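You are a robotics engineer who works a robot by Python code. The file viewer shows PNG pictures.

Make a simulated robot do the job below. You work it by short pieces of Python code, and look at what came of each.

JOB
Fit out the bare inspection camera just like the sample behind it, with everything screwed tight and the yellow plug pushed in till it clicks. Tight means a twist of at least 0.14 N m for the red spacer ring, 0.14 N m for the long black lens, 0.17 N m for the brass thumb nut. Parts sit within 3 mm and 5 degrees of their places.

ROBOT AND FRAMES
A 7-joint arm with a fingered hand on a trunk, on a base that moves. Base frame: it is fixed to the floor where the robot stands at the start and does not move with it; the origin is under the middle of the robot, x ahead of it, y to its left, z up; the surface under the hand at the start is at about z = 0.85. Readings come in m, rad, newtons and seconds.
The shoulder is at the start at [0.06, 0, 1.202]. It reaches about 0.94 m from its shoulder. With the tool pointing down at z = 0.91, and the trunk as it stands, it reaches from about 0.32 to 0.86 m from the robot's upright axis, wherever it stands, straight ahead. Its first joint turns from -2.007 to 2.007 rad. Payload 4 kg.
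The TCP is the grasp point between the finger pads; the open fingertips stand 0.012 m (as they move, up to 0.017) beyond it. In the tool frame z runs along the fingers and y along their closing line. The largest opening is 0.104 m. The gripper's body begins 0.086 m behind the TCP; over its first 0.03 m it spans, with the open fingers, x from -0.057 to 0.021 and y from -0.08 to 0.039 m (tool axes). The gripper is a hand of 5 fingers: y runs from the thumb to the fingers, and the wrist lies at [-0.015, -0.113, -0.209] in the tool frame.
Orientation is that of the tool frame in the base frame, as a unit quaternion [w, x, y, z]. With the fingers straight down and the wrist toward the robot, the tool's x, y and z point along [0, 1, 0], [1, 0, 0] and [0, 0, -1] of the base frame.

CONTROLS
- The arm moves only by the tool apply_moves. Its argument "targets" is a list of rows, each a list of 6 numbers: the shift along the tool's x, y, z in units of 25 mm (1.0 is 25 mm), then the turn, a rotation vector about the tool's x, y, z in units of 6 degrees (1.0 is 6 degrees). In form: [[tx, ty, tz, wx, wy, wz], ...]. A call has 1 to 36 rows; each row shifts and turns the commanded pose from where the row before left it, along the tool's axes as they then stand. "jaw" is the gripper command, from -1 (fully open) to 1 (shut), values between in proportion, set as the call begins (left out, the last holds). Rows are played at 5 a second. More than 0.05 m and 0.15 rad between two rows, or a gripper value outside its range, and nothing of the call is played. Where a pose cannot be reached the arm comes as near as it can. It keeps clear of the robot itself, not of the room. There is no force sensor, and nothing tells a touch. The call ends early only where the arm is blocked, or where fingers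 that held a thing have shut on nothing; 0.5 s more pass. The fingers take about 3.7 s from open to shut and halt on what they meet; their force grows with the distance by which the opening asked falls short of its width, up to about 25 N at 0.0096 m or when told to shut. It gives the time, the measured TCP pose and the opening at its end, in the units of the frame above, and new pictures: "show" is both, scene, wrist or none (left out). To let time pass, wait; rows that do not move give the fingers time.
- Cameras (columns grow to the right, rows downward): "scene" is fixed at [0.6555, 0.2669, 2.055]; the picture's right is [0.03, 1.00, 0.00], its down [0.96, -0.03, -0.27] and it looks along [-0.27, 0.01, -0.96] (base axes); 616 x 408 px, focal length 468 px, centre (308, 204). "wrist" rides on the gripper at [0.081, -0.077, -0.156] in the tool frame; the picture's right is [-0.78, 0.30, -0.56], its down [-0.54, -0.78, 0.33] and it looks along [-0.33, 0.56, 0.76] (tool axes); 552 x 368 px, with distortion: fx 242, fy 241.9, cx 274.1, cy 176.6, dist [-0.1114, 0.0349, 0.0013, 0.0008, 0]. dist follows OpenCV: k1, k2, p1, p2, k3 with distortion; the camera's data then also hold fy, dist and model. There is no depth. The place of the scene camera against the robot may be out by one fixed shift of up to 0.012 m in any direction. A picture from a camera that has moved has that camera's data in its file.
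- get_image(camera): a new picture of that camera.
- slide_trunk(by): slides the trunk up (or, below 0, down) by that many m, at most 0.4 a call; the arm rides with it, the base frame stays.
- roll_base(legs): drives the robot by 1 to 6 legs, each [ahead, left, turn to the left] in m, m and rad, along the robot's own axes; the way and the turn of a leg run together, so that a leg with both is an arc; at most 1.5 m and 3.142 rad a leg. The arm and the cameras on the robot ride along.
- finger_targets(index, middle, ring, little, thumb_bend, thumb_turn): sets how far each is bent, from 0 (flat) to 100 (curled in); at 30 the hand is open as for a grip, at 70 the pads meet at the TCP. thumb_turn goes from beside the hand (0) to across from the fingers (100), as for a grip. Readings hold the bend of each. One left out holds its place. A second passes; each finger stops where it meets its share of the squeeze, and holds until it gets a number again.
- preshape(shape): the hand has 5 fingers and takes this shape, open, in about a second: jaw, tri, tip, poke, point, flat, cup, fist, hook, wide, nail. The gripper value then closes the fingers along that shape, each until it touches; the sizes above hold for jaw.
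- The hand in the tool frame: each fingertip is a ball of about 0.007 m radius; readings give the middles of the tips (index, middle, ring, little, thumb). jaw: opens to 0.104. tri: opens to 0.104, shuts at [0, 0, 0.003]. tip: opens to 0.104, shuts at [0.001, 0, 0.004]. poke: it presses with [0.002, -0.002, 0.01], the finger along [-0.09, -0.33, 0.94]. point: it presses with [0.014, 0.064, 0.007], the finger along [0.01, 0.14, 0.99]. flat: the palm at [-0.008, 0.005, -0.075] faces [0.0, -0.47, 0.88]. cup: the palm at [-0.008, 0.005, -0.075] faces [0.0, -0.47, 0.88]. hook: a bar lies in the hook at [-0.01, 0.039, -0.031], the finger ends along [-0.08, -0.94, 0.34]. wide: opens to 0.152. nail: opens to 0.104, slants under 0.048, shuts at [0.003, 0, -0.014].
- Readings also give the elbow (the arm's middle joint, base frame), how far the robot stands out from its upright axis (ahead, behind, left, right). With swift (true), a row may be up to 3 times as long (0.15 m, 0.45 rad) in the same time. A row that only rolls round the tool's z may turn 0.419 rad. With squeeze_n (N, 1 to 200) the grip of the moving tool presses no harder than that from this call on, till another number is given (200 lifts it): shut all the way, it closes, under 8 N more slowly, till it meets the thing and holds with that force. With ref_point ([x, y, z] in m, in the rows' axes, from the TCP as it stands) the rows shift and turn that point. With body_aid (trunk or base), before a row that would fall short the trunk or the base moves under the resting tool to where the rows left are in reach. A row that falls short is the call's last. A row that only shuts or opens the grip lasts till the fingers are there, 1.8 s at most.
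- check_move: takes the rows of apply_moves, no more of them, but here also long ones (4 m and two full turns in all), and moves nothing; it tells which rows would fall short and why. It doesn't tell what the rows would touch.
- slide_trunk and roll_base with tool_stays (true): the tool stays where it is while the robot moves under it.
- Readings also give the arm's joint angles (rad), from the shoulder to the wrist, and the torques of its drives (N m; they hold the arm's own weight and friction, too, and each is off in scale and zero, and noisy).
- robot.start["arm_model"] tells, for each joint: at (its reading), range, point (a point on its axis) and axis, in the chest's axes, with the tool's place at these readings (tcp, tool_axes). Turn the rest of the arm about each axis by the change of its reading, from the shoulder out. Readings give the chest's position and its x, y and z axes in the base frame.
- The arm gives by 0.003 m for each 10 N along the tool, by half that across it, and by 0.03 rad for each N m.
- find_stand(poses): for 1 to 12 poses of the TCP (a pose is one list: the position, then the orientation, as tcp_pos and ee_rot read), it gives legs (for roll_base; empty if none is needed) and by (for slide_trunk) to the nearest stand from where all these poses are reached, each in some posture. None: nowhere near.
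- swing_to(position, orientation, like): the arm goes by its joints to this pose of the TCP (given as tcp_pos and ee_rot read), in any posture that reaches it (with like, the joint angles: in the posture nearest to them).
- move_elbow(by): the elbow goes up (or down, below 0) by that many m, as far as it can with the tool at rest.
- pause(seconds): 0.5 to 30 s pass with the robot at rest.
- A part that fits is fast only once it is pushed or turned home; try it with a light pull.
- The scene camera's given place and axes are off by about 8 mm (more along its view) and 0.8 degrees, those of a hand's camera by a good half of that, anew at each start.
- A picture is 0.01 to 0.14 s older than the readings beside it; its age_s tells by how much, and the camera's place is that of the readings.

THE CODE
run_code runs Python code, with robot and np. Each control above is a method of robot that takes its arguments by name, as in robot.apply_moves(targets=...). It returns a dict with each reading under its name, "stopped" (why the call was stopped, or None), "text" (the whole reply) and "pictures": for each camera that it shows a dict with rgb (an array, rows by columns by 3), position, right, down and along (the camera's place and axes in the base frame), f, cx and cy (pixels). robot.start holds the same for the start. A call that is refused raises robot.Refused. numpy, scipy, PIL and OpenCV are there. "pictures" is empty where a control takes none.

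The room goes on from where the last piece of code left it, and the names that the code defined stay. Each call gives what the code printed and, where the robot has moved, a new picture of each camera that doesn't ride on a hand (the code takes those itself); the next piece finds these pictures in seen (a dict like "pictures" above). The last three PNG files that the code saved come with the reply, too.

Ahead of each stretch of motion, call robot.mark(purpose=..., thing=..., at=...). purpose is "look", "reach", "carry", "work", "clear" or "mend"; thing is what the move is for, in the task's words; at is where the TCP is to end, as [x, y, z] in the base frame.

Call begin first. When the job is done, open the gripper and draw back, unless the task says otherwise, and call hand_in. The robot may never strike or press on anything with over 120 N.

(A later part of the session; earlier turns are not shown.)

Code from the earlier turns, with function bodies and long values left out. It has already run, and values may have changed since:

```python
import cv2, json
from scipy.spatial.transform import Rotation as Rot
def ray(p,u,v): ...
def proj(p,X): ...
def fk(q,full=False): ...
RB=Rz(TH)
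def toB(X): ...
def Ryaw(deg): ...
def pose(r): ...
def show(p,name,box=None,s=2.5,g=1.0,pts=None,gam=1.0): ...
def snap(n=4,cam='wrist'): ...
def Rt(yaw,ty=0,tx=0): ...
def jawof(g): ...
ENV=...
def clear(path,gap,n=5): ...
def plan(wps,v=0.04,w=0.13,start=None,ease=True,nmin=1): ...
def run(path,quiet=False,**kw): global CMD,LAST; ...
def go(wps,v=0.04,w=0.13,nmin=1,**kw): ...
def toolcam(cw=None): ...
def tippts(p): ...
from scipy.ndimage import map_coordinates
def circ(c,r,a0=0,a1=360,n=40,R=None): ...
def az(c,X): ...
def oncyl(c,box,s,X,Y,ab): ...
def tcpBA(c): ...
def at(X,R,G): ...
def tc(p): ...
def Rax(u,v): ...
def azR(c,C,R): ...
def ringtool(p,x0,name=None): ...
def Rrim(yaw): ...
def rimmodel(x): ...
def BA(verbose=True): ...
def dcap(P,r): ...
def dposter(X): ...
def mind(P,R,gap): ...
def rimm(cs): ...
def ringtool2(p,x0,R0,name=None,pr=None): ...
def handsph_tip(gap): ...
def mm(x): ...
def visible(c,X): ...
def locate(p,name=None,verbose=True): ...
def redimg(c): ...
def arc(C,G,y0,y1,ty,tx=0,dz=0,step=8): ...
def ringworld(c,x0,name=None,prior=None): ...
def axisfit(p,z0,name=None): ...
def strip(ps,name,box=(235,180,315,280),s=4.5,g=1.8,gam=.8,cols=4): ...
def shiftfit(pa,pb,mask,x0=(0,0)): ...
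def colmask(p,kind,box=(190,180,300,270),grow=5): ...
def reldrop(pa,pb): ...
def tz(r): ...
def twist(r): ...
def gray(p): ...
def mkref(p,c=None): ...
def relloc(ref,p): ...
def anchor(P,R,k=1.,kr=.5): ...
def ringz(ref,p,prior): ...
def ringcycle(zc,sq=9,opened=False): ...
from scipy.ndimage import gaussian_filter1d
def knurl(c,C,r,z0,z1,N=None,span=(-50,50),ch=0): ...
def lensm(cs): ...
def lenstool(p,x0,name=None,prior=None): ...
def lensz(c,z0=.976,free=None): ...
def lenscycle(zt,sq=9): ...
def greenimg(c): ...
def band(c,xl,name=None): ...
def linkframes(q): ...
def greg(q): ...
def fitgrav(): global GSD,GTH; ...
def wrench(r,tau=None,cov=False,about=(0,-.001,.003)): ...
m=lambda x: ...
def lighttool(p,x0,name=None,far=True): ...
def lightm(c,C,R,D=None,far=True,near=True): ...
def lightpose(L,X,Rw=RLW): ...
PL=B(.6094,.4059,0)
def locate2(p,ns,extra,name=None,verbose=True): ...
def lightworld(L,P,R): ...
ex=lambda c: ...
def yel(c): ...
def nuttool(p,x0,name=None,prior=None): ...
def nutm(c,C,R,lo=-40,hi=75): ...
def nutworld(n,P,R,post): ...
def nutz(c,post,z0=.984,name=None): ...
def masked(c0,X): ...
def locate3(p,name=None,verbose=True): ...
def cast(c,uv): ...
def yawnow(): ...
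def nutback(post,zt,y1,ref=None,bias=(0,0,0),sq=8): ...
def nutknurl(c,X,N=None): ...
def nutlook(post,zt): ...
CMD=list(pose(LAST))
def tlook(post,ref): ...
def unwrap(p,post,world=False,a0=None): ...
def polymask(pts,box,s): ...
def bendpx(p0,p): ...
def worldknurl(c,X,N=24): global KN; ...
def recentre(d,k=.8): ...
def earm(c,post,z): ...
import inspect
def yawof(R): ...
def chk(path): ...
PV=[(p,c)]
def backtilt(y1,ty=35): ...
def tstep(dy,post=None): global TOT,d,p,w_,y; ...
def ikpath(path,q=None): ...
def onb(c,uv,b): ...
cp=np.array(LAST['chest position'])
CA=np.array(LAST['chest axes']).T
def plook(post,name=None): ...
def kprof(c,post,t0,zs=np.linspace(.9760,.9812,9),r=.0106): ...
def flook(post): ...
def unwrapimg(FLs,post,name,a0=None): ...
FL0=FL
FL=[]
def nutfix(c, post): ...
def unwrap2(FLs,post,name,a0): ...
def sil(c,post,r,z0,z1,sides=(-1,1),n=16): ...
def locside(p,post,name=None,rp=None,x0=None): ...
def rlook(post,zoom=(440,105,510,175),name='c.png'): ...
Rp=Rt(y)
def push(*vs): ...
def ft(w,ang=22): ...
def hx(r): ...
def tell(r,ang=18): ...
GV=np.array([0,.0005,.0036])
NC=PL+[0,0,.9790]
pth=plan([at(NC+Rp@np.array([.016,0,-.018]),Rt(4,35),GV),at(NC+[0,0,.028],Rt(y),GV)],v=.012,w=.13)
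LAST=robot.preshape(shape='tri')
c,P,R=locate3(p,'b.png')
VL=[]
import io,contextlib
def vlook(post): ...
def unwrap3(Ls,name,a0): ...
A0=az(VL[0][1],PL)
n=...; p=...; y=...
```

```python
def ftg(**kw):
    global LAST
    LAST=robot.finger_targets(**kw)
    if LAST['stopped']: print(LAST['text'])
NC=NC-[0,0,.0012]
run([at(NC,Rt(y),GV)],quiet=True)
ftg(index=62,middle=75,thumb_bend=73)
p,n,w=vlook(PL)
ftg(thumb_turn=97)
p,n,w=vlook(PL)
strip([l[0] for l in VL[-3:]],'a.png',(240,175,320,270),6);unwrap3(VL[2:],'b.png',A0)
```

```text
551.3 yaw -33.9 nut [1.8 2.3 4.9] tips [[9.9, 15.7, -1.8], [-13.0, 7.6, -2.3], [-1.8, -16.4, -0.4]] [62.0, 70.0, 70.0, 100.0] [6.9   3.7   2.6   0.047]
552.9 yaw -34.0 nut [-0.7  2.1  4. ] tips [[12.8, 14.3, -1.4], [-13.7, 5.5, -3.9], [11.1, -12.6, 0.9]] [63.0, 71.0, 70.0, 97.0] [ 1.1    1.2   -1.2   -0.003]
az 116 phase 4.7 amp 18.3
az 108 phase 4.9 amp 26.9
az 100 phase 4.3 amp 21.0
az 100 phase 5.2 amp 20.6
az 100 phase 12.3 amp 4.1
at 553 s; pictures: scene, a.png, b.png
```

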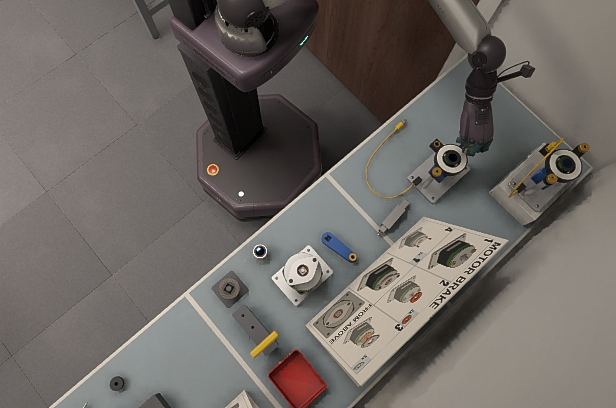

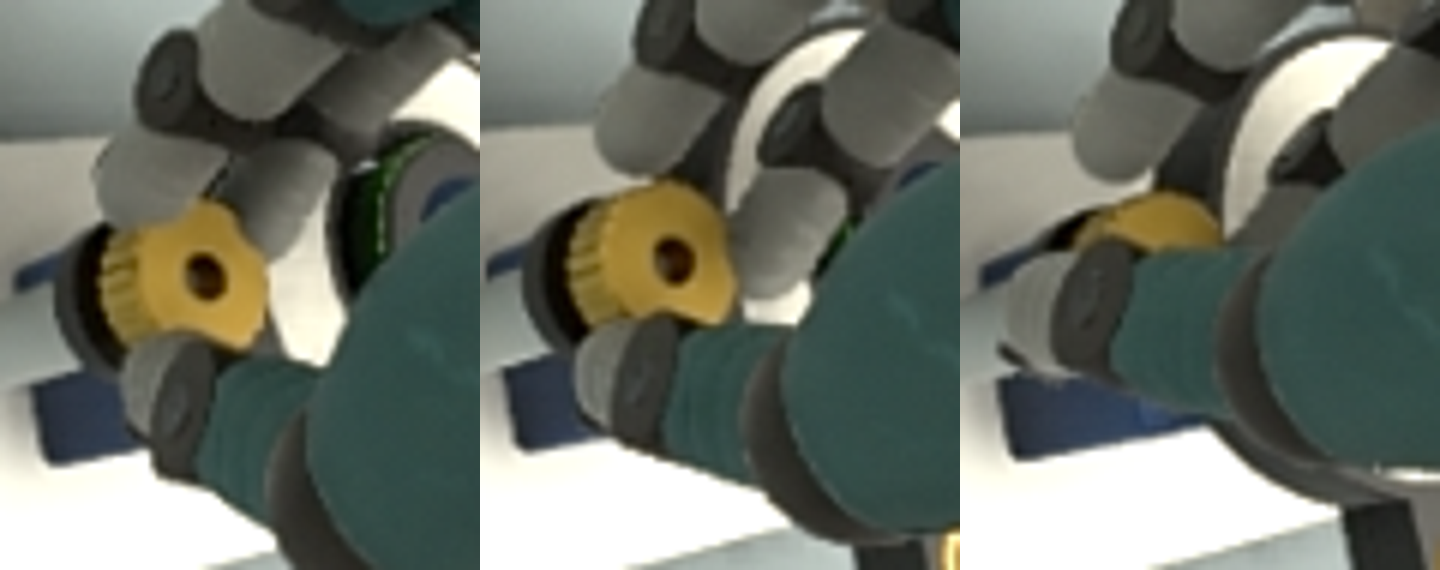

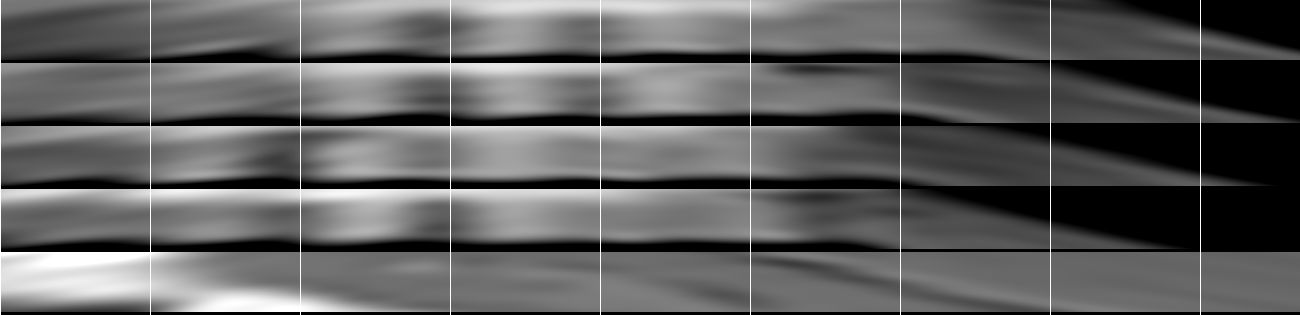

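```python
def resid(r):
    q=np.array(r['joint angles']);return np.array(r['joint torques'])-((greg(q)@GTH[:28])*(1+GTH[28:35])+GTH[35:])
def amat(r,about=(0,-.001,.003)):
    p,R,pts,axs=fk(np.array(r['joint angles']),True);p=p+R@np.array(about)
    y_=R[:,1]*[1,1,0];y_/=np.linalg.norm(y_);z=np.array([0,0,-1.]);F=np.array([np.cross(y_,z),y_,z]).T
    return np.c_[np.cross(axs,p-pts)@F,axs@F]
print('scales',GTH[28:35].round(3))
base=np.mean([resid(l[2]) for l in FL[-2:]],0)
sdn=np.array([.15,.3,.15,.25,.07,.04,.025])
for nm,L in(('FL',FL),('FL0',FL0[:5])):
    for l in L:
        r=l[2];A=amat(r)*(1+GTH[28:35])[:,None];d_=resid(r)-base
        Aw=A/sdn[:,None];H=Aw.T@Aw+np.diag(1/np.array([30,30,30,.5,.03,1])**2);w=np.linalg.solve(H,Aw.T@(d_/sdn))
        print(nm,resid(r).round(2),w.round(2),(d_-A@w).round(2))
    print(np.sqrt(np.diag(np.linalg.inv(H))).round(3))
for l in VL: print(resid(l[2]).round(2),l[2]['joint angles'],l[2]['fingertips'][0],l[2]['fingertips'][1],l[2]['fingertips'][4])
```

```text
scales [ 0.    -0.019 -0.024  0.034 -0.007  0.014  0.   ]
FL [-0.4  -0.67 -0.55 -0.8   0.07 -0.28  0.02] [ 1.05  0.03 -0.8  -0.07  0.   -0.25] [-0.01  0.08 -0.06  0.1   0.05 -0.   -0.  ]
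FL [-0.42 -0.52 -1.13 -0.83 -0.05 -0.18  0.11] [ 1.35 -0.18 -1.8  -0.12 -0.   -0.07] [-0.02  0.6  -0.14 -0.09  0.03  0.01 -0.  ]
FL [-0.5  -0.37 -0.48 -0.48  0.13  0.21 -0.02] [ 1.36 -1.07 -1.11  0.13  0.   -0.01] [-0.01  0.44 -0.21  0.13  0.09  0.   -0.01]
FL [-0.43 -0.28 -0.52 -0.93  0.16  0.03  0.15] [ 1.66 -0.28 -0.65 -0.02 -0.    0.08] [ 0.    0.57 -0.18 -0.13  0.04  0.01 -0.  ]
FL [-0.91 -0.99 -0.16 -1.71  0.35 -0.37  0.18] [ 3.07  0.76  0.05  0.03 -0.    0.06] [ 0.01 -0.04  0.04 -0.1  -0.02  0.    0.  ]
FL [-1.66 -0.53 -0.43 -2.13  0.71 -0.39  0.2 ] [4.73 0.34 0.08 0.13 0.   0.17] [-0.01  0.72 -0.37  0.05  0.1   0.01 -0.01]
FL [-1.18 -0.24 -0.44 -1.49  0.36 -0.21  0.21] [ 2.71 -0.84  0.01 -0.16 -0.   -0.07] [ 0.    0.61 -0.3  -0.07  0.06  0.01 -0.  ]
FL [-1.31 -1.2  -0.36 -2.24  0.47 -0.99  0.29] [ 5.44  1.65  0.52 -0.02  0.    0.02] [-0.01  0.1  -0.07  0.04  0.02  0.   -0.  ]
FL [-1.81 -1.62 -0.38 -3.15  0.67 -1.77  0.47] [ 8.99  3.08  1.33 -0.02  0.    0.12] [-0.    0.1  -0.08  0.02  0.02  0.   -0.  ]
FL [ 0.48 -0.28 -0.01 -0.11  0.07  0.11  0.07] [0.06 0.07 0.08 0.02 0.   0.01] [-0.01 -0.02  0.01  0.05  0.   -0.    0.  ]
FL [ 0.46 -0.28 -0.09 -0.21  0.01  0.14  0.08] [-0.07 -0.07 -0.07 -0.02 -0.   -0.01] [ 0.01  0.02 -0.01 -0.05 -0.    0.   -0.  ]
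[0.562 0.33  0.36  0.092 0.03  0.115]
FL0 [-1.34 -0.85 -0.78 -1.42  0.19 -0.47  0.09] [ 2.53 -0.16 -0.73 -0.11  0.   -0.31] [-0.01  0.16 -0.06  0.07  0.04  0.   -0.  ]
FL0 [-0.82 -0.2  -0.72 -1.25  0.13 -0.29  0.15] [ 1.88 -0.08 -0.5  -0.14 -0.01 -0.17] [-0.01  0.65 -0.13 -0.16  0.    0.01  0.  ]
FL0 [-0.36 -0.24 -0.83 -1.34  0.22 -0.38  0.15] [ 2.04  1.9  -0.3   0.04 -0.    0.13] [ 0.01  0.68 -0.22 -0.07  0.06  0.01 -0.  ]
FL0 [-1.29 -1.39 -0.76 -1.91  0.3  -0.59  0.15] [ 3.81  1.85 -0.48  0.09  0.    0.12] [-0.01 -0.06 -0.04  0.14  0.03 -0.   -0.  ]
FL0 [-1.77 -0.95 -0.2  -2.33  0.54 -0.42  0.21] [ 4.55  0.7   0.48  0.07 -0.    0.15] [ 0.01  0.14 -0.05 -0.06  0.01  0.   -0.  ]
[0.527 0.728 0.267 0.111 0.03  0.189]
[-0.52  0.16 -0.24  0.46 -0.08  0.07  0.04] [-1.082, 1.119, -1.033, 1.592, 0.988, 0.435, 0.119] [0.0092, 0.0236, 0.0041] [-0.0091, 0.0236, 0.004] [0.0003, -0.0249, 0.0028]
[ 0.8  -0.35 -0.53  0.88 -0.17 -0.03 -0.08] [-1.082, 1.115, -1.037, 1.592, 0.984, 0.438, 0.12] [0.009, 0.0123, 0.004] [-0.0086, 0.013, 0.003] [-0.0002, -0.0146, 0.0034]
[ 0.81  0.36 -1.09  1.09 -0.39  0.16  0.02] [-1.133, 1.208, -1.143, 1.548, 0.948, 0.555, 0.349] [0.0085, 0.0106, 0.0038] [-0.0086, 0.013, 0.003] [-0.0019, -0.0151, 0.002]
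[ 0.28  0.05 -0.33  0.77 -0.31  0.41  0.01] [-1.162, 1.288, -1.225, 1.501, 0.908, 0.674, 0.562] [0.0108, 0.0092, 0.0035] [-0.0078, 0.0136, 0.0043] [-0.0019, -0.0151, 0.002]
[ 0.02 -0.27 -0.46 -0.61  0.1   0.04  0.17] [-1.169, 1.351, -1.286, 1.442, 0.871, 0.794, 0.75] [0.0116, 0.0089, 0.0023] [-0.0057, 0.0138, 0.0041] [-0.0039, -0.0147, 0.0024]
[-0.08 -0.55 -0.   -2.33  0.82 -1.44  0.31] [-1.168, 1.349, -1.285, 1.442, 0.869, 0.798, 0.75] [0.0117, 0.018, 0.0031] [-0.0112, 0.0099, 0.0026] [0.0, -0.0141, 0.0045]
[ 0.31 -0.89 -0.8  -0.48 -0.04 -0.49  0.06] [-1.168, 1.353, -1.285, 1.44, 0.871, 0.796, 0.754] [0.0121, 0.0164, 0.0026] [-0.0144, 0.0076, 0.0001] [0.0104, -0.0105, 0.0049]
at 553 s; pictures: none, as the robot has not moved
```

```python
robot.mark(purpose='mend',thing='brass thumb nut',at=[float(v) for v in PL+[0,0,.99]])
P,R=tcpBA(VL[-1][1])
go([(CMD[0]+[0,0,.035],CMD[1])],v=.012,quiet=True);print(wrench(LAST),LAST['fingertips'])
assert abs(wrench(LAST)[2])<4
LAST=robot.preshape(shape='flat');print(LAST['fingertips'],LAST['bend'])
cs_,sn_=np.array([.88,.47])/np.hypot(.88,.47)
RX=np.array([[1,0,0],[0,cs_,sn_],[0,-sn_,cs_]]);GP=np.array([-.008,.005,-.075])
print('tips in palm frame',((np.array(LAST['fingertips'])-GP)@RX.T*1000).round(0).tolist())
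p=snap(4);c,P,R=locate3(p,'a.png');anchor(P,R,1,.5)
with contextlib.redirect_stdout(io.StringIO()): X=nutz(c,PL,.9824)
VL.append((p,c,LAST,X));unwrap3(VL[3:],'b.png',A0)
s=snap(4,'scene');show(s,'c.png',(420,70,540,200),7,1.5,gam=.8)
```

```text
[-0.5   -0.7   -1.5    0.04  -0.002 -0.038] [[0.0069, 0.0172, 0.0041], [-0.01, -0.0037, -0.0067], [-0.0248, -0.0045, -0.0661], [-0.0375, -0.005, -0.0701], [0.0045, 0.0041, 0.0021]]
[[0.0111, 0.0917, -0.0198], [-0.0113, 0.1021, -0.0156], [-0.0319, 0.086, -0.0127], [-0.0563, 0.065, -0.0278], [0.0449, 0.0535, -0.0446]] [5.0, 3.0, 10.0, 18.0, 33.0, 11.0]
tips in palm frame [[19.0, 102.0, 8.0], [-3.0, 114.0, 7.0], [-24.0, 101.0, 17.0], [-48.0, 75.0, 13.0], [53.0, 57.0, 4.0]]
   off cmd mm [0.6 0.6 0.1] [-0.03 -0.02  0.03]
az 108 phase 4.9 amp 26.9
az 100 phase 4.3 amp 21.0
az 100 phase 5.2 amp 20.6
az 100 phase 12.3 amp 4.1
az 99 phase 5.9 amp 11.5
at 555 s; pictures: scene, a.png, b.png, c.png
```

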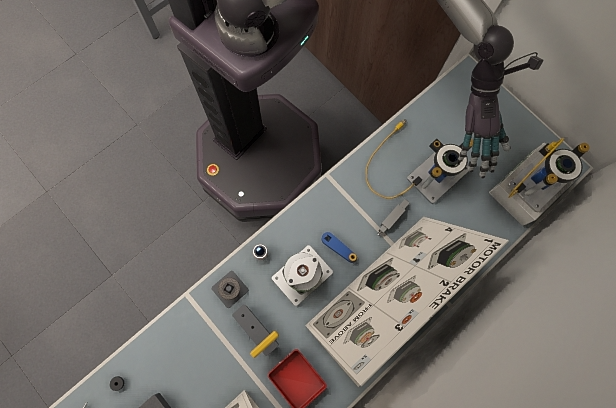

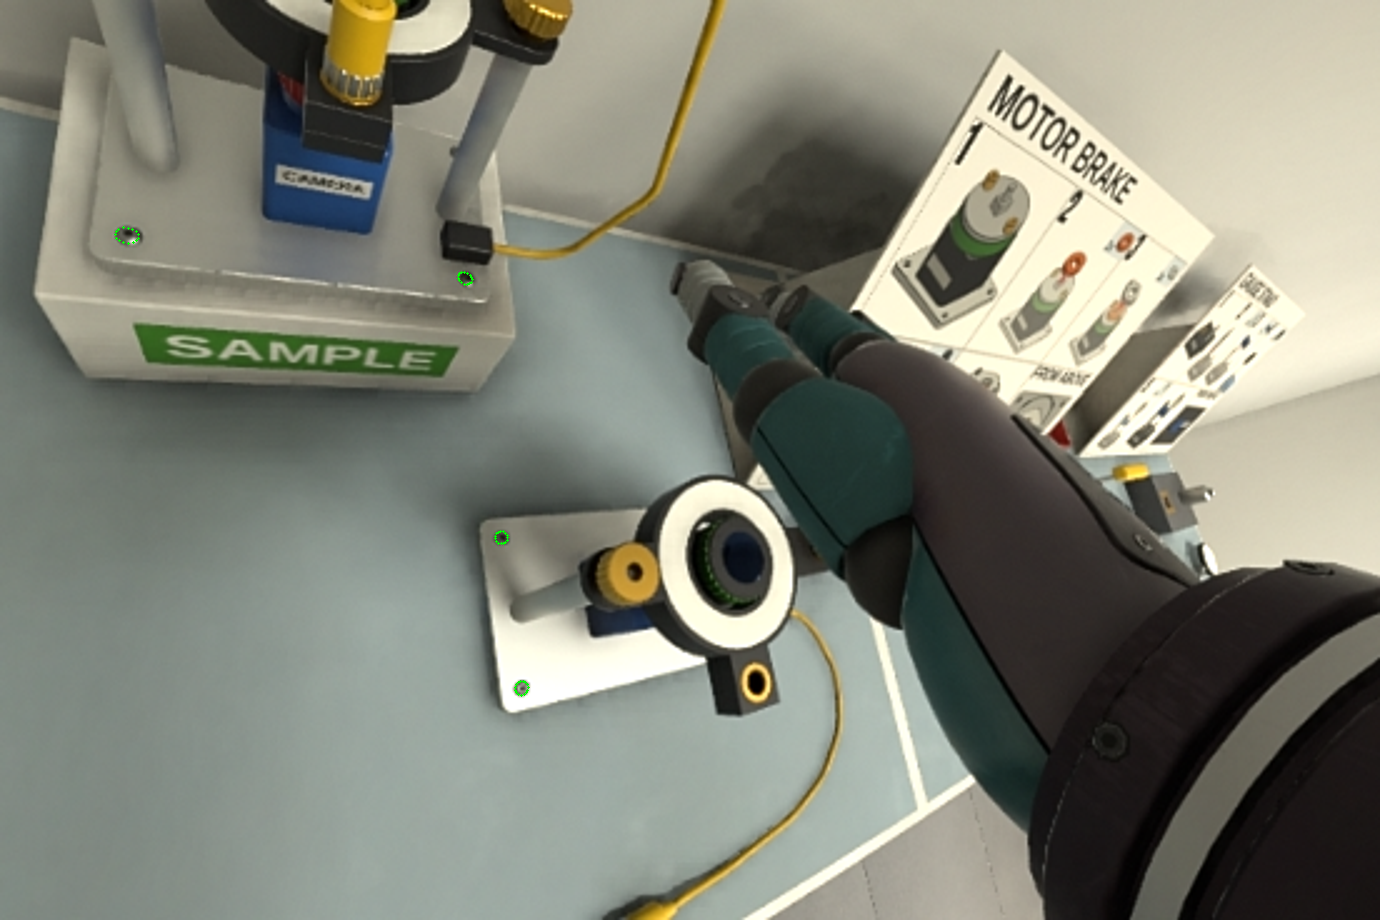

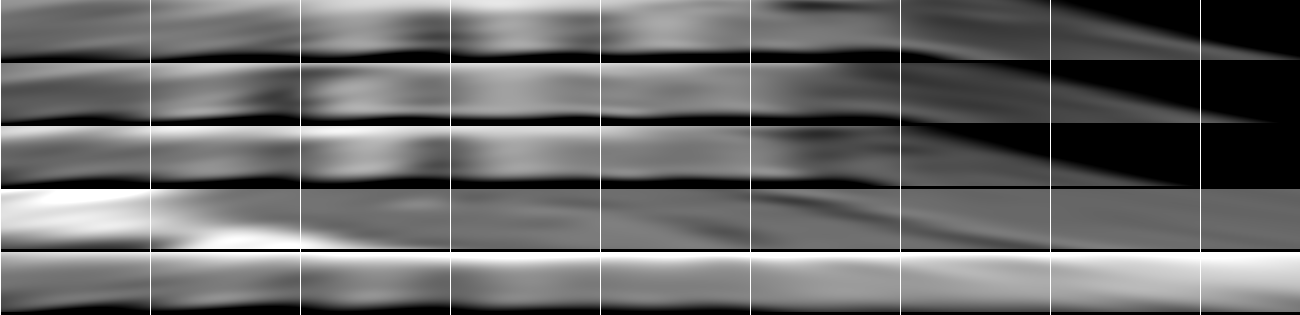

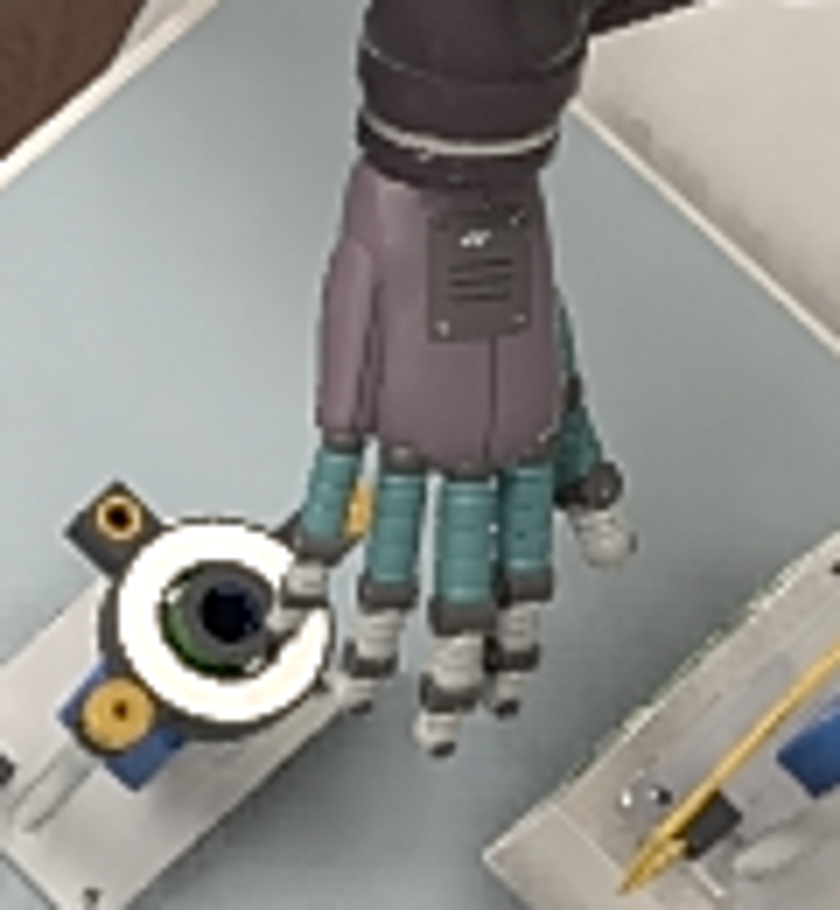

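```python
tcam=toolcam()
for nm,uv,rp in(('cmc',(352,226),20),('meta',(335,182),30),('mcp',(313,162),18),('ip',(291,129),13),('idxmcp',(345,143),10)):
    o,d_=ray(tcam,*uv);d_=d_/np.linalg.norm(d_)
    print(nm,[(((o+d_*L-GP)@RX.T*1000).round(0).tolist(),round(rp/242*L*1000,1)) for L in(.085,.1,.115,.13,.145,.16)])
def caps(a,b,r0,r1,n=6): return np.c_[np.linspace(a,b,n),np.linspace(r0,r1,n)]
def handsph_flat(gap):
    S=[caps([x,-55,-13],[x,22,-12],13,12) for x in(-32,-17,-2,13)]
    for b_,t_ in(([15,25,-10],[19,102,8]),([-3,28,-10],[-3,114,7]),([-19,25,-10],[-24,101,17]),([-35,15,-8],[-48,75,13])): S.append(caps(b_,t_,10,8,8))
    S+=[caps([18,-35,8],[38,5,8],13,13),caps([38,5,8],[53,57,4],10,8)]
    S=np.vstack(S)/1000;S[:,:3]=GP+S[:,:3]@RX
    T=handsph_tip(.03);T=T[T[:,2]<-.125]
    return np.vstack([S,T])
handsph=handsph_flat
def palmpose(post,psi,th,off=(0,0,0),G=(0,.004,0)):
    Rr=Rt(psi,th);K=post+[0,0,.9824]+np.sign(th)*.0107*Rt(psi)[:,0]
    return at(K+Rr@np.array(off),Rr@RX,GP+np.array(G)@RX)
for psi in(-23,0,22):
    hov=palmpose(PL,psi,45,(0,0,-.03));pth=plan([hov,palmpose(PL,psi,45,(0,0,-.008))],v=.015,w=.13)
    end=[palmpose(PL,psi,45,(0,0,.003)),palmpose(PL,psi,45,(0,.02,.004))]
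    print('psi',psi,len(pth));clear(pth,0,3);print();clear(end,0,7);chk(pth+end)
    Q=ikpath(pth+end);pts=fk(Q[-1],True)[2];print(Q[-1].round(2),toB(cp+pts[[3,5,6]]@CA.T).round(3).tolist())
```

```text
cmc [([35.0, -55.0, -8.0], 7.0), ([25.0, -45.0, -3.0], 8.3), ([16.0, -34.0, 2.0], 9.5), ([6.0, -24.0, 7.0], 10.7), ([-4.0, -14.0, 12.0], 12.0), ([-14.0, -3.0, 16.0], 13.2)]
meta [([46.0, -44.0, -13.0], 10.5), ([38.0, -32.0, -9.0], 12.4), ([30.0, -20.0, -5.0], 14.3), ([22.0, -8.0, -1.0], 16.1), ([14.0, 4.0, 3.0], 18.0), ([6.0, 16.0, 7.0], 19.8)]
mcp [([55.0, -40.0, -13.0], 6.3), ([48.0, -27.0, -8.0], 7.4), ([42.0, -14.0, -4.0], 8.6), ([36.0, -1.0, -0.0], 9.7), ([29.0, 12.0, 4.0], 10.8), ([23.0, 25.0, 8.0], 11.9)]
ip [([67.0, -34.0, -16.0], 4.6), ([63.0, -20.0, -12.0], 5.4), ([59.0, -6.0, -8.0], 6.2), ([54.0, 8.0, -5.0], 7.0), ([50.0, 22.0, -1.0], 7.8), ([46.0, 36.0, 2.0], 8.6)]
idxmcp [([51.0, -39.0, -24.0], 3.5), ([44.0, -26.0, -22.0], 4.1), ([37.0, -13.0, -21.0], 4.8), ([30.0, 1.0, -19.0], 5.4), ([23.0, 14.0, -17.0], 6.0), ([16.0, 27.0, -15.0], 6.6)]
psi -23 10
  clear ears (0.0098, 9, [0.026, -0.001, -0.069])
  clear postL (0.0155, 9, [0.026, -0.001, -0.069])
  clear studL (0.0177, 9, [-0.01, 0.017, -0.083])

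  clear ears (-0.004, 1, [0.014, -0.023, -0.081])
  clear postL (0.0008, 1, [0.018, -0.016, -0.077])
  clear studL (0.0045, 1, [0.018, -0.016, -0.077])
  clear light (0.021, 0, [-0.029, 0.055, -0.046])
  clear lens (0.0284, 0, [-0.049, 0.04, -0.055])
  clear scable (0.0393, 1, [0.011, 0.091, -0.02])
  clear box (0.0404, 1, [0.045, 0.053, -0.045])
every row is in reach
fingertips at the last pose, as now bent (base frame): [[0.319, 0.752, 0.962], [0.333, 0.741, 0.978], [0.328, 0.717, 0.987], [0.308, 0.694, 1.004], [0.268, 0.765, 0.941]]
[-1.22  1.87 -1.46  1.23  0.48  0.79  0.72] [[0.148, 0.477, 1.098], [0.49, 0.51, 1.028], [0.54, 0.466, 1.008]]
psi 0 12
  clear ears (0.0071, 11, [0.022, -0.008, -0.073])
  clear postL (0.0159, 11, [0.026, -0.001, -0.069])
  clear studL (0.018, 11, [-0.01, 0.017, -0.083])

  clear ears (-0.0067, 1, [0.014, -0.023, -0.081])
  clear postL (0.0012, 1, [0.018, -0.016, -0.077])
  clear studL (0.0049, 1, [0.018, -0.016, -0.077])
  clear light (0.0225, 1, [0.01, -0.03, -0.084])
  clear samp (0.0262, 1, [-0.011, 0.102, -0.015])
  clear scable (0.0262, 1, [-0.011, 0.102, -0.015])
  clear box (0.0329, 1, [0.011, 0.091, -0.02])
every row is in reach
fingertips at the last pose, as now bent (base frame): [[0.291, 0.791, 0.962], [0.309, 0.786, 0.978], [0.313, 0.762, 0.987], [0.303, 0.733, 1.004], [0.239, 0.782, 0.941]]
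[-1.31  1.84 -1.36  1.48  0.6   0.23  0.45] [[0.12, 0.484, 1.109], [0.459, 0.455, 1.029], [0.523, 0.434, 1.008]]
psi 22 14
  clear ears (0.0057, 13, [0.022, -0.008, -0.073])
  clear postL (0.0162, 13, [0.026, -0.001, -0.069])
  clear studL (0.0182, 13, [-0.01, 0.017, -0.083])

  clear ears (-0.0069, 1, [0.014, -0.023, -0.081])
  clear postL (0.0016, 1, [0.018, -0.016, -0.077])
  clear studL (0.0053, 1, [0.018, -0.016, -0.077])
  clear sock (0.0153, 1, [-0.015, -0.062, -0.141])
  clear light (0.0159, 1, [0.01, -0.03, -0.084])
  clear samp (0.0224, 1, [-0.011, 0.102, -0.015])
  clear lens (0.0345, 1, [-0.04, -0.024, -0.105])
every row is in reach
fingertips at the last pose, as now bent (base frame): [[0.252, 0.814, 0.962], [0.27, 0.817, 0.978], [0.282, 0.796, 0.987], [0.285, 0.766, 1.005], [0.206, 0.787, 0.941]]
[-1.18  1.55 -1.03  1.64  0.52 -0.42  0.08] [[0.167, 0.489, 1.208], [0.453, 0.394, 1.029], [0.519, 0.399, 1.008]]
at 555 s; pictures: scene
```

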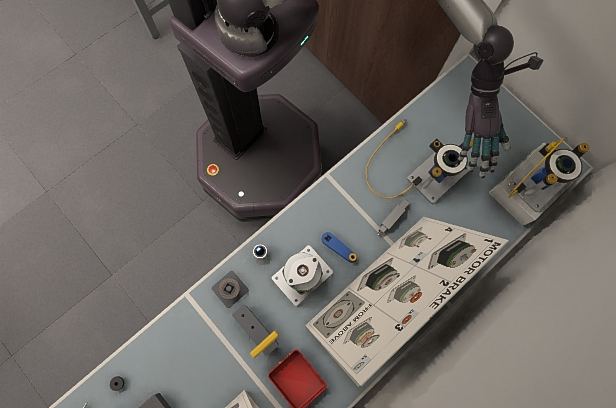

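```python
def handsph_flat(gap):
    S=[caps([x,-55,-13],[x,22,-12],13,12) for x in(-32,-17,-2,13)]
    for b_,t_ in(([15,25,-12],[19,102,8]),([-3,28,-12],[-3,114,7]),([-19,25,-12],[-24,101,17]),([-35,15,-10],[-48,75,13])): S.append(caps(b_,t_,10,8,8))
    S+=[caps([9,-27,6],[24,-11,-1],10.5,15,4),caps([24,-11,-1],[34,3,1],15,10,4),caps([34,3,1],[53,57,4],10,8)]
    S=np.vstack(S)/1000;S[:,:3]=GP+S[:,:3]@RX
    T=handsph_tip(.03);T=T[T[:,2]<-.125]
    return np.vstack([S,T])
handsph=handsph_flat
PSI=-23;TH=40;GG=(-.003,.008,0);POST=PL
def pp_(x,s,n): return palmpose(POST,PSI,TH,np.array([x,s,n])/1000,GG)
pth=plan([pp_(0,0,-30),pp_(0,0,-6)],v=.014,w=.13)
clear(pth,0,3);print();clear([pp_(0,0,3),pp_(0,14,4)],0,4)
run(pth)
def ptell(r):
    Rr=Rt(PSI,TH);K=POST+[0,0,.9824]+np.sign(TH)*.0107*Rt(PSI)[:,0];P,R=pose(r);Gt=GP+np.array(GG)@RX
    q=np.array(r['joint angles']);p_,R_,pts,axs=fk(q,True);Fr=R_@RX.T;pc=p_+R_@(R.T@(K-P))
    A=np.c_[np.cross(axs,pc-pts)@Fr,axs@Fr]*(1+GTH[28:35])[:,None];d_=resid(r);sd=np.hypot(GSD,.03*np.abs(d_))
    Aw=A/sd[:,None];w=np.linalg.solve(Aw.T@Aw+np.diag(1/np.array([200,200,200,.15,.15,.1])**2),Aw.T@(d_/sd))
    print(r['clock'],'palm',(Rr.T@(P+R@Gt-K)*1000).round(1),'rot',np.degrees(Rr.T@Rot.from_matrix(R@(Rr@RX).T).as_rotvec()).round(1),'F(side,drag,normal)',w[:3].round(1),'M',w[3:].round(2),'res',(d_-A@w).round(1),'tau',r['joint torques'][4:],r['stopped'])
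    return Rr.T@(P+R@Gt-K)*1000,w
ptell(LAST)
p=snap(4);c=locside(p,PL);P,R=tcpBA(c);print(toB(P-np.array(LAST['tcp_pos']))*1000);show(p,'a.png',g=1.5);PL0=p
s=snap(4,'scene');show(s,'c.png',(420,70,540,200),7,1.5,gam=.8)
```

```text
clear light (-0.0021, 18, [0.001, -0.022, -0.082])
  clear sock (0.0041, 18, [-0.015, -0.062, -0.141])
  clear ears (0.0103, 18, [0.001, -0.022, -0.082])

  clear light (-0.0106, 0, [0.001, -0.022, -0.082])
  clear sock (-0.0056, 1, [-0.015, -0.062, -0.141])
  clear ears (-0.0018, 1, [0.001, -0.022, -0.082])
  clear lens (0.004, 1, [-0.015, -0.062, -0.141])
t 559.4 stop None tcpB [0.6365 0.4207 0.9284] err mm [-0.7  0.9  1. ] rot deg [0.01 0.12 0.01] gap 0.0961
   tips [[0.0118, 0.096, -0.0254], [-0.0112, 0.1057, -0.0189], [0.04, 0.0554, -0.0478]] q [-0.513, 1.175, -0.501, 1.702, -0.599, -1.208, -0.161] tau [-0.12, -16.82, -2.35, -3.88, 0.76, -1.26, 0.14] cz 1.2033
559.4 palm [-0.   0.6 -7.4] rot [ 0.   0.1 -0. ] F(side,drag,normal) [-0.3  0.1  0.4] M [-0.13  0.07  0.02] res [ 0.3  0.4  0.1 -0.1 -0.  -0.   0. ] tau [0.76, -1.26, 0.14] None
[-1.2965 -2.46   -0.6602]
at 559 s; pictures: scene, a.png, c.png
```

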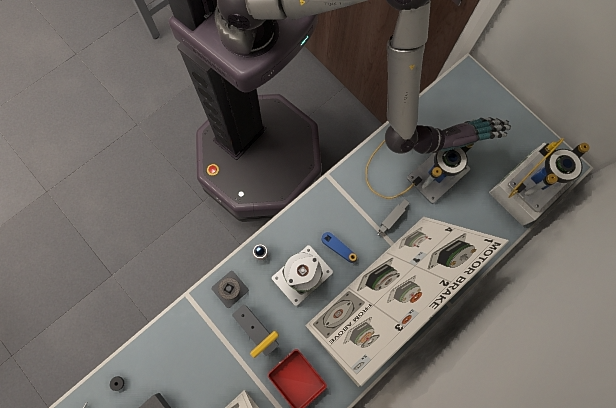

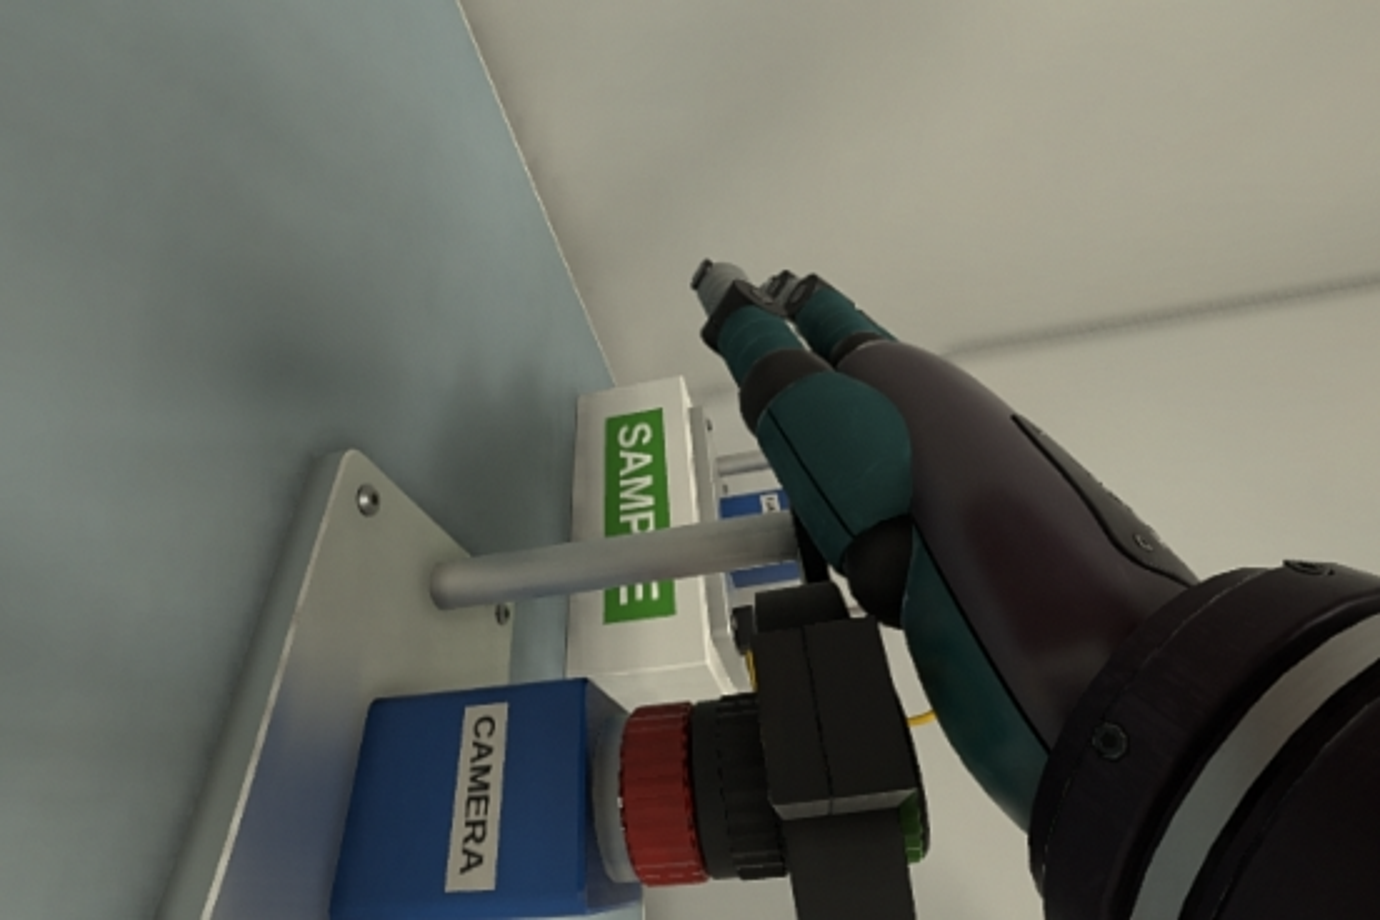

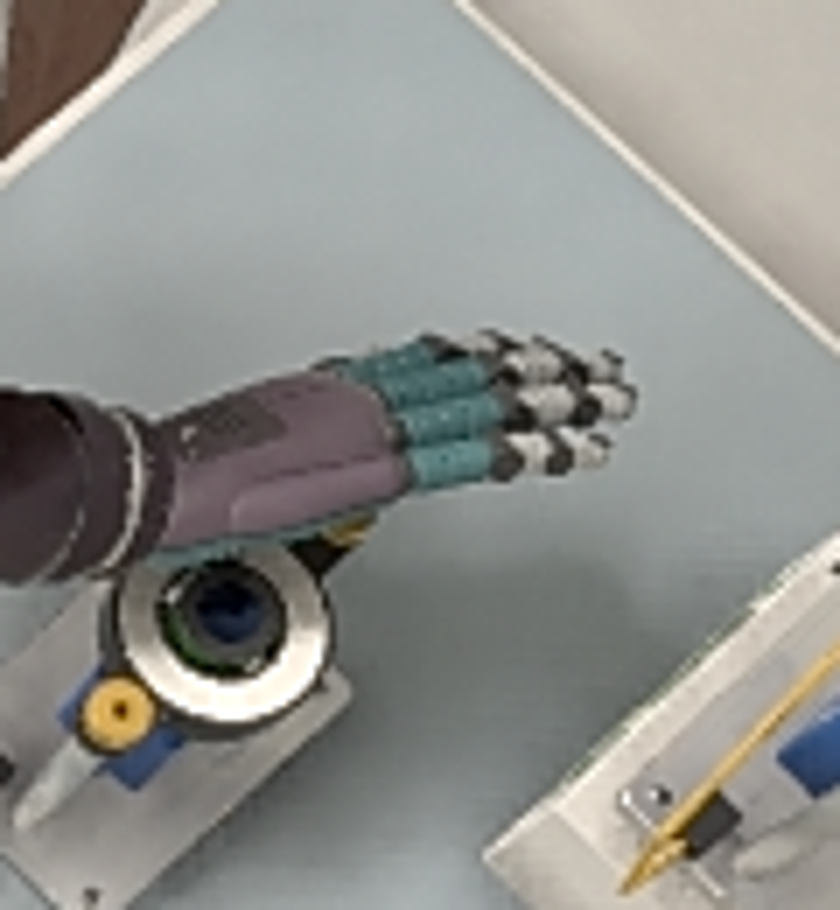

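```python
print(RB)
import types
new={'TH','PSI','GG','POST','GP','RX','GR','GV','GT','C0','T0','T1','A0','Q','S','FL','RL','VL','PS','TY','P0','PL0','RS','CA','cp','PV','Rp','Rv','base','LOG','REFL','TOT','cs_','sn_','tcam','A','H','L','X','off','cur','ref','w1','w2','h','s','l','o','q','r','d','n','w','y','ft','hx','tell','push','sil','caps','chk','resid','amat','onb','yawof','pts','end','hov','tgt','ims','ns','mv','res','nm','uv','rp','z','k','i','g','f','e','b'}
def names(co):
    s=set(co.co_names)
    for c_ in co.co_consts:
        if isinstance(c_,types.CodeType): s|=names(c_)
    return s
for k_,v_ in list(globals().items()):
    if isinstance(v_,types.FunctionType) and v_.__code__.co_filename.startswith('code'):
        hit=names(v_.__code__)&new
        if hit: print(k_,v_.__code__.co_filename,hit)
for k_,v_ in ENV.items(): print(k_,names(v_.__code__)&new,end=';')
```

```text
[[ 0.7694 -0.6388  0.    ]
 [ 0.6388  0.7694  0.    ]
 [ 0.      0.      1.    ]]
Ryaw code3 {'TH'}
_snap code4 {'LOG'}
handsph code166 {'RX', 'GP', 'caps'}
ex code71 {'sil'}
tstep code120 {'y', 'TOT', 'd'}
flook code130 {'FL', 'yawof'}
rlook code150 {'GR', 'RL', 'yawof'}
locside code149 {'sil'}
push code150 {'C0', 'Rp'}
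hx code157 {'C0', 'Rp'}
tell code157 {'hx', 'ft'}
vlook code160 {'VL', 'yawof'}
handsph_flat code166 {'RX', 'GP', 'caps'}
palmpose code165 {'RX', 'GP'}
pp_ code166 {'PSI', 'TH', 'GG', 'POST'}
ptell code166 {'RX', 'GP', 'GG', 'POST', 'PSI', 'resid', 'TH'}
table set();box set();samp set();ssock set();scable set();postL set();postR set();studL set();studR set();body set();poster set();wall set();brake set();key set();plate set();gland set();lens set();gauge set();light set();ears set();sock set();nutR set();
at 559 s; pictures: none, as the robot has not moved
```

```python
TH=float(np.arctan2(RB[1,0],RB[0,0]));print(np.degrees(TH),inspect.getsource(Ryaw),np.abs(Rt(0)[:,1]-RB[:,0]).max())
ROLL=40
def pp_(x,s,n): return palmpose(POST,PSI,ROLL,np.array([x,s,n])/1000,GG)
def ptell(r):
    Rr=Rt(PSI,ROLL);K=POST+[0,0,.9824]+np.sign(ROLL)*.0107*Rt(PSI)[:,0];P,R=pose(r);Gt=GP+np.array(GG)@RX
    q=np.array(r['joint angles']);p_,R_,pts,axs=fk(q,True);Fr=R_@RX.T;pc=p_+R_@(R.T@(K-P))
    A=np.c_[np.cross(axs,pc-pts)@Fr,axs@Fr]*(1+GTH[28:35])[:,None];d_=resid(r);sd=np.hypot(GSD,.03*np.abs(d_))
    Aw=A/sd[:,None];w=np.linalg.solve(Aw.T@Aw+np.diag(1/np.array([200,200,200,.15,.15,.1])**2),Aw.T@(d_/sd))
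    print(r['clock'],'palm',(Rr.T@(P+R@Gt-K)*1000).round(1),'rot',np.degrees(Rr.T@Rot.from_matrix(R@(Rr@RX).T).as_rotvec()).round(1),'F(side,drag,normal)',w[:3].round(1),'M',w[3:].round(2),'res',(d_-A@w).round(1),'tau',r['joint torques'][4:],r['stopped'])
    return Rr.T@(P+R@Gt-K)*1000,w
for PSI in(-23,15,22,30,38):
    print(PSI);clear([pp_(0,0,3),pp_(0,14,4)],0,4)
```

```text
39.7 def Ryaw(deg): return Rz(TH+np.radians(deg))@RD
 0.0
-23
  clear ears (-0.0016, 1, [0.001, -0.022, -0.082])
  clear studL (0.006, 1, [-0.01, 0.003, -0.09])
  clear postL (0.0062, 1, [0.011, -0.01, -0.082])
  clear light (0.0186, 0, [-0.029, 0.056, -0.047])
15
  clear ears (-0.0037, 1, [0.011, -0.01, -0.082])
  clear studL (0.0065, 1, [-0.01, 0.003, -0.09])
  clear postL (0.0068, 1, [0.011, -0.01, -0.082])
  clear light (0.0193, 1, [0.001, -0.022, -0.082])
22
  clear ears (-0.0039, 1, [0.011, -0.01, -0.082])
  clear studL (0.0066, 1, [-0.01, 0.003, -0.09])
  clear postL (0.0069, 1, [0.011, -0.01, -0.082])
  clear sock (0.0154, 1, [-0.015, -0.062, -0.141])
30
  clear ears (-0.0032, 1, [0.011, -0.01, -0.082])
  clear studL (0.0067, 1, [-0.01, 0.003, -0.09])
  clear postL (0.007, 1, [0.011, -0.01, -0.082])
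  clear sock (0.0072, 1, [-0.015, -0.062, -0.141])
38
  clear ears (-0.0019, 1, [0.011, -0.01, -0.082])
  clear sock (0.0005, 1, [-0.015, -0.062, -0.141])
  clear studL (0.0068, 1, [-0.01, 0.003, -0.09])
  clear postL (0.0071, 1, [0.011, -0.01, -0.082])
at 559 s; pictures: none, as the robot has not moved
```

```python
anchor(P,R,1,.5)
GG=(-.008,.010,0);PSI=50;w1=pp_(0,0,-16);PSI=22
pth=plan([w1,pp_(0,0,-7)],v=.014,w=.13);clear(pth,0,3);clear([pp_(0,0,3),pp_(0,14,4)],0,4)
run(pth,quiet=True);ptell(LAST)
p=snap(4);c=locside(p,PL,'b.png');P,R=tcpBA(c);print(Rt(PSI,ROLL).T@(P-np.array(LAST['tcp_pos']))*1000);show(p,'a.png',g=1.5);PL0=p
s=snap(4,'scene');show(s,'c.png',(420,70,540,200),7,1.5,gam=.8)
```

```text
clear light (0.0028, 0, [0.001, -0.022, -0.082])
  clear sock (0.0054, 0, [-0.015, -0.062, -0.141])
  clear ears (0.014, 7, [0.016, -0.004, -0.081])
  clear ears (0.0005, 1, [0.011, -0.01, -0.082])
  clear studL (0.0079, 1, [-0.025, 0.003, -0.09])
  clear postL (0.0109, 1, [0.006, -0.016, -0.082])
  clear sock (0.0169, 1, [-0.015, -0.062, -0.141])
561.8 palm [ 0.8  2.3 -9.5] rot [-0.2  0.1  0. ] F(side,drag,normal) [-0.3 -0.3 -0.3] M [0.01 0.05 0.02] res [-0.2  0.2 -0.1 -0.   0.   0.   0. ] tau [0.27, -1.38, 0.12] None
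[ 0.2209 -1.7047 -0.5312]
at 562 s; pictures: scene, b.png, a.png, c.png
```

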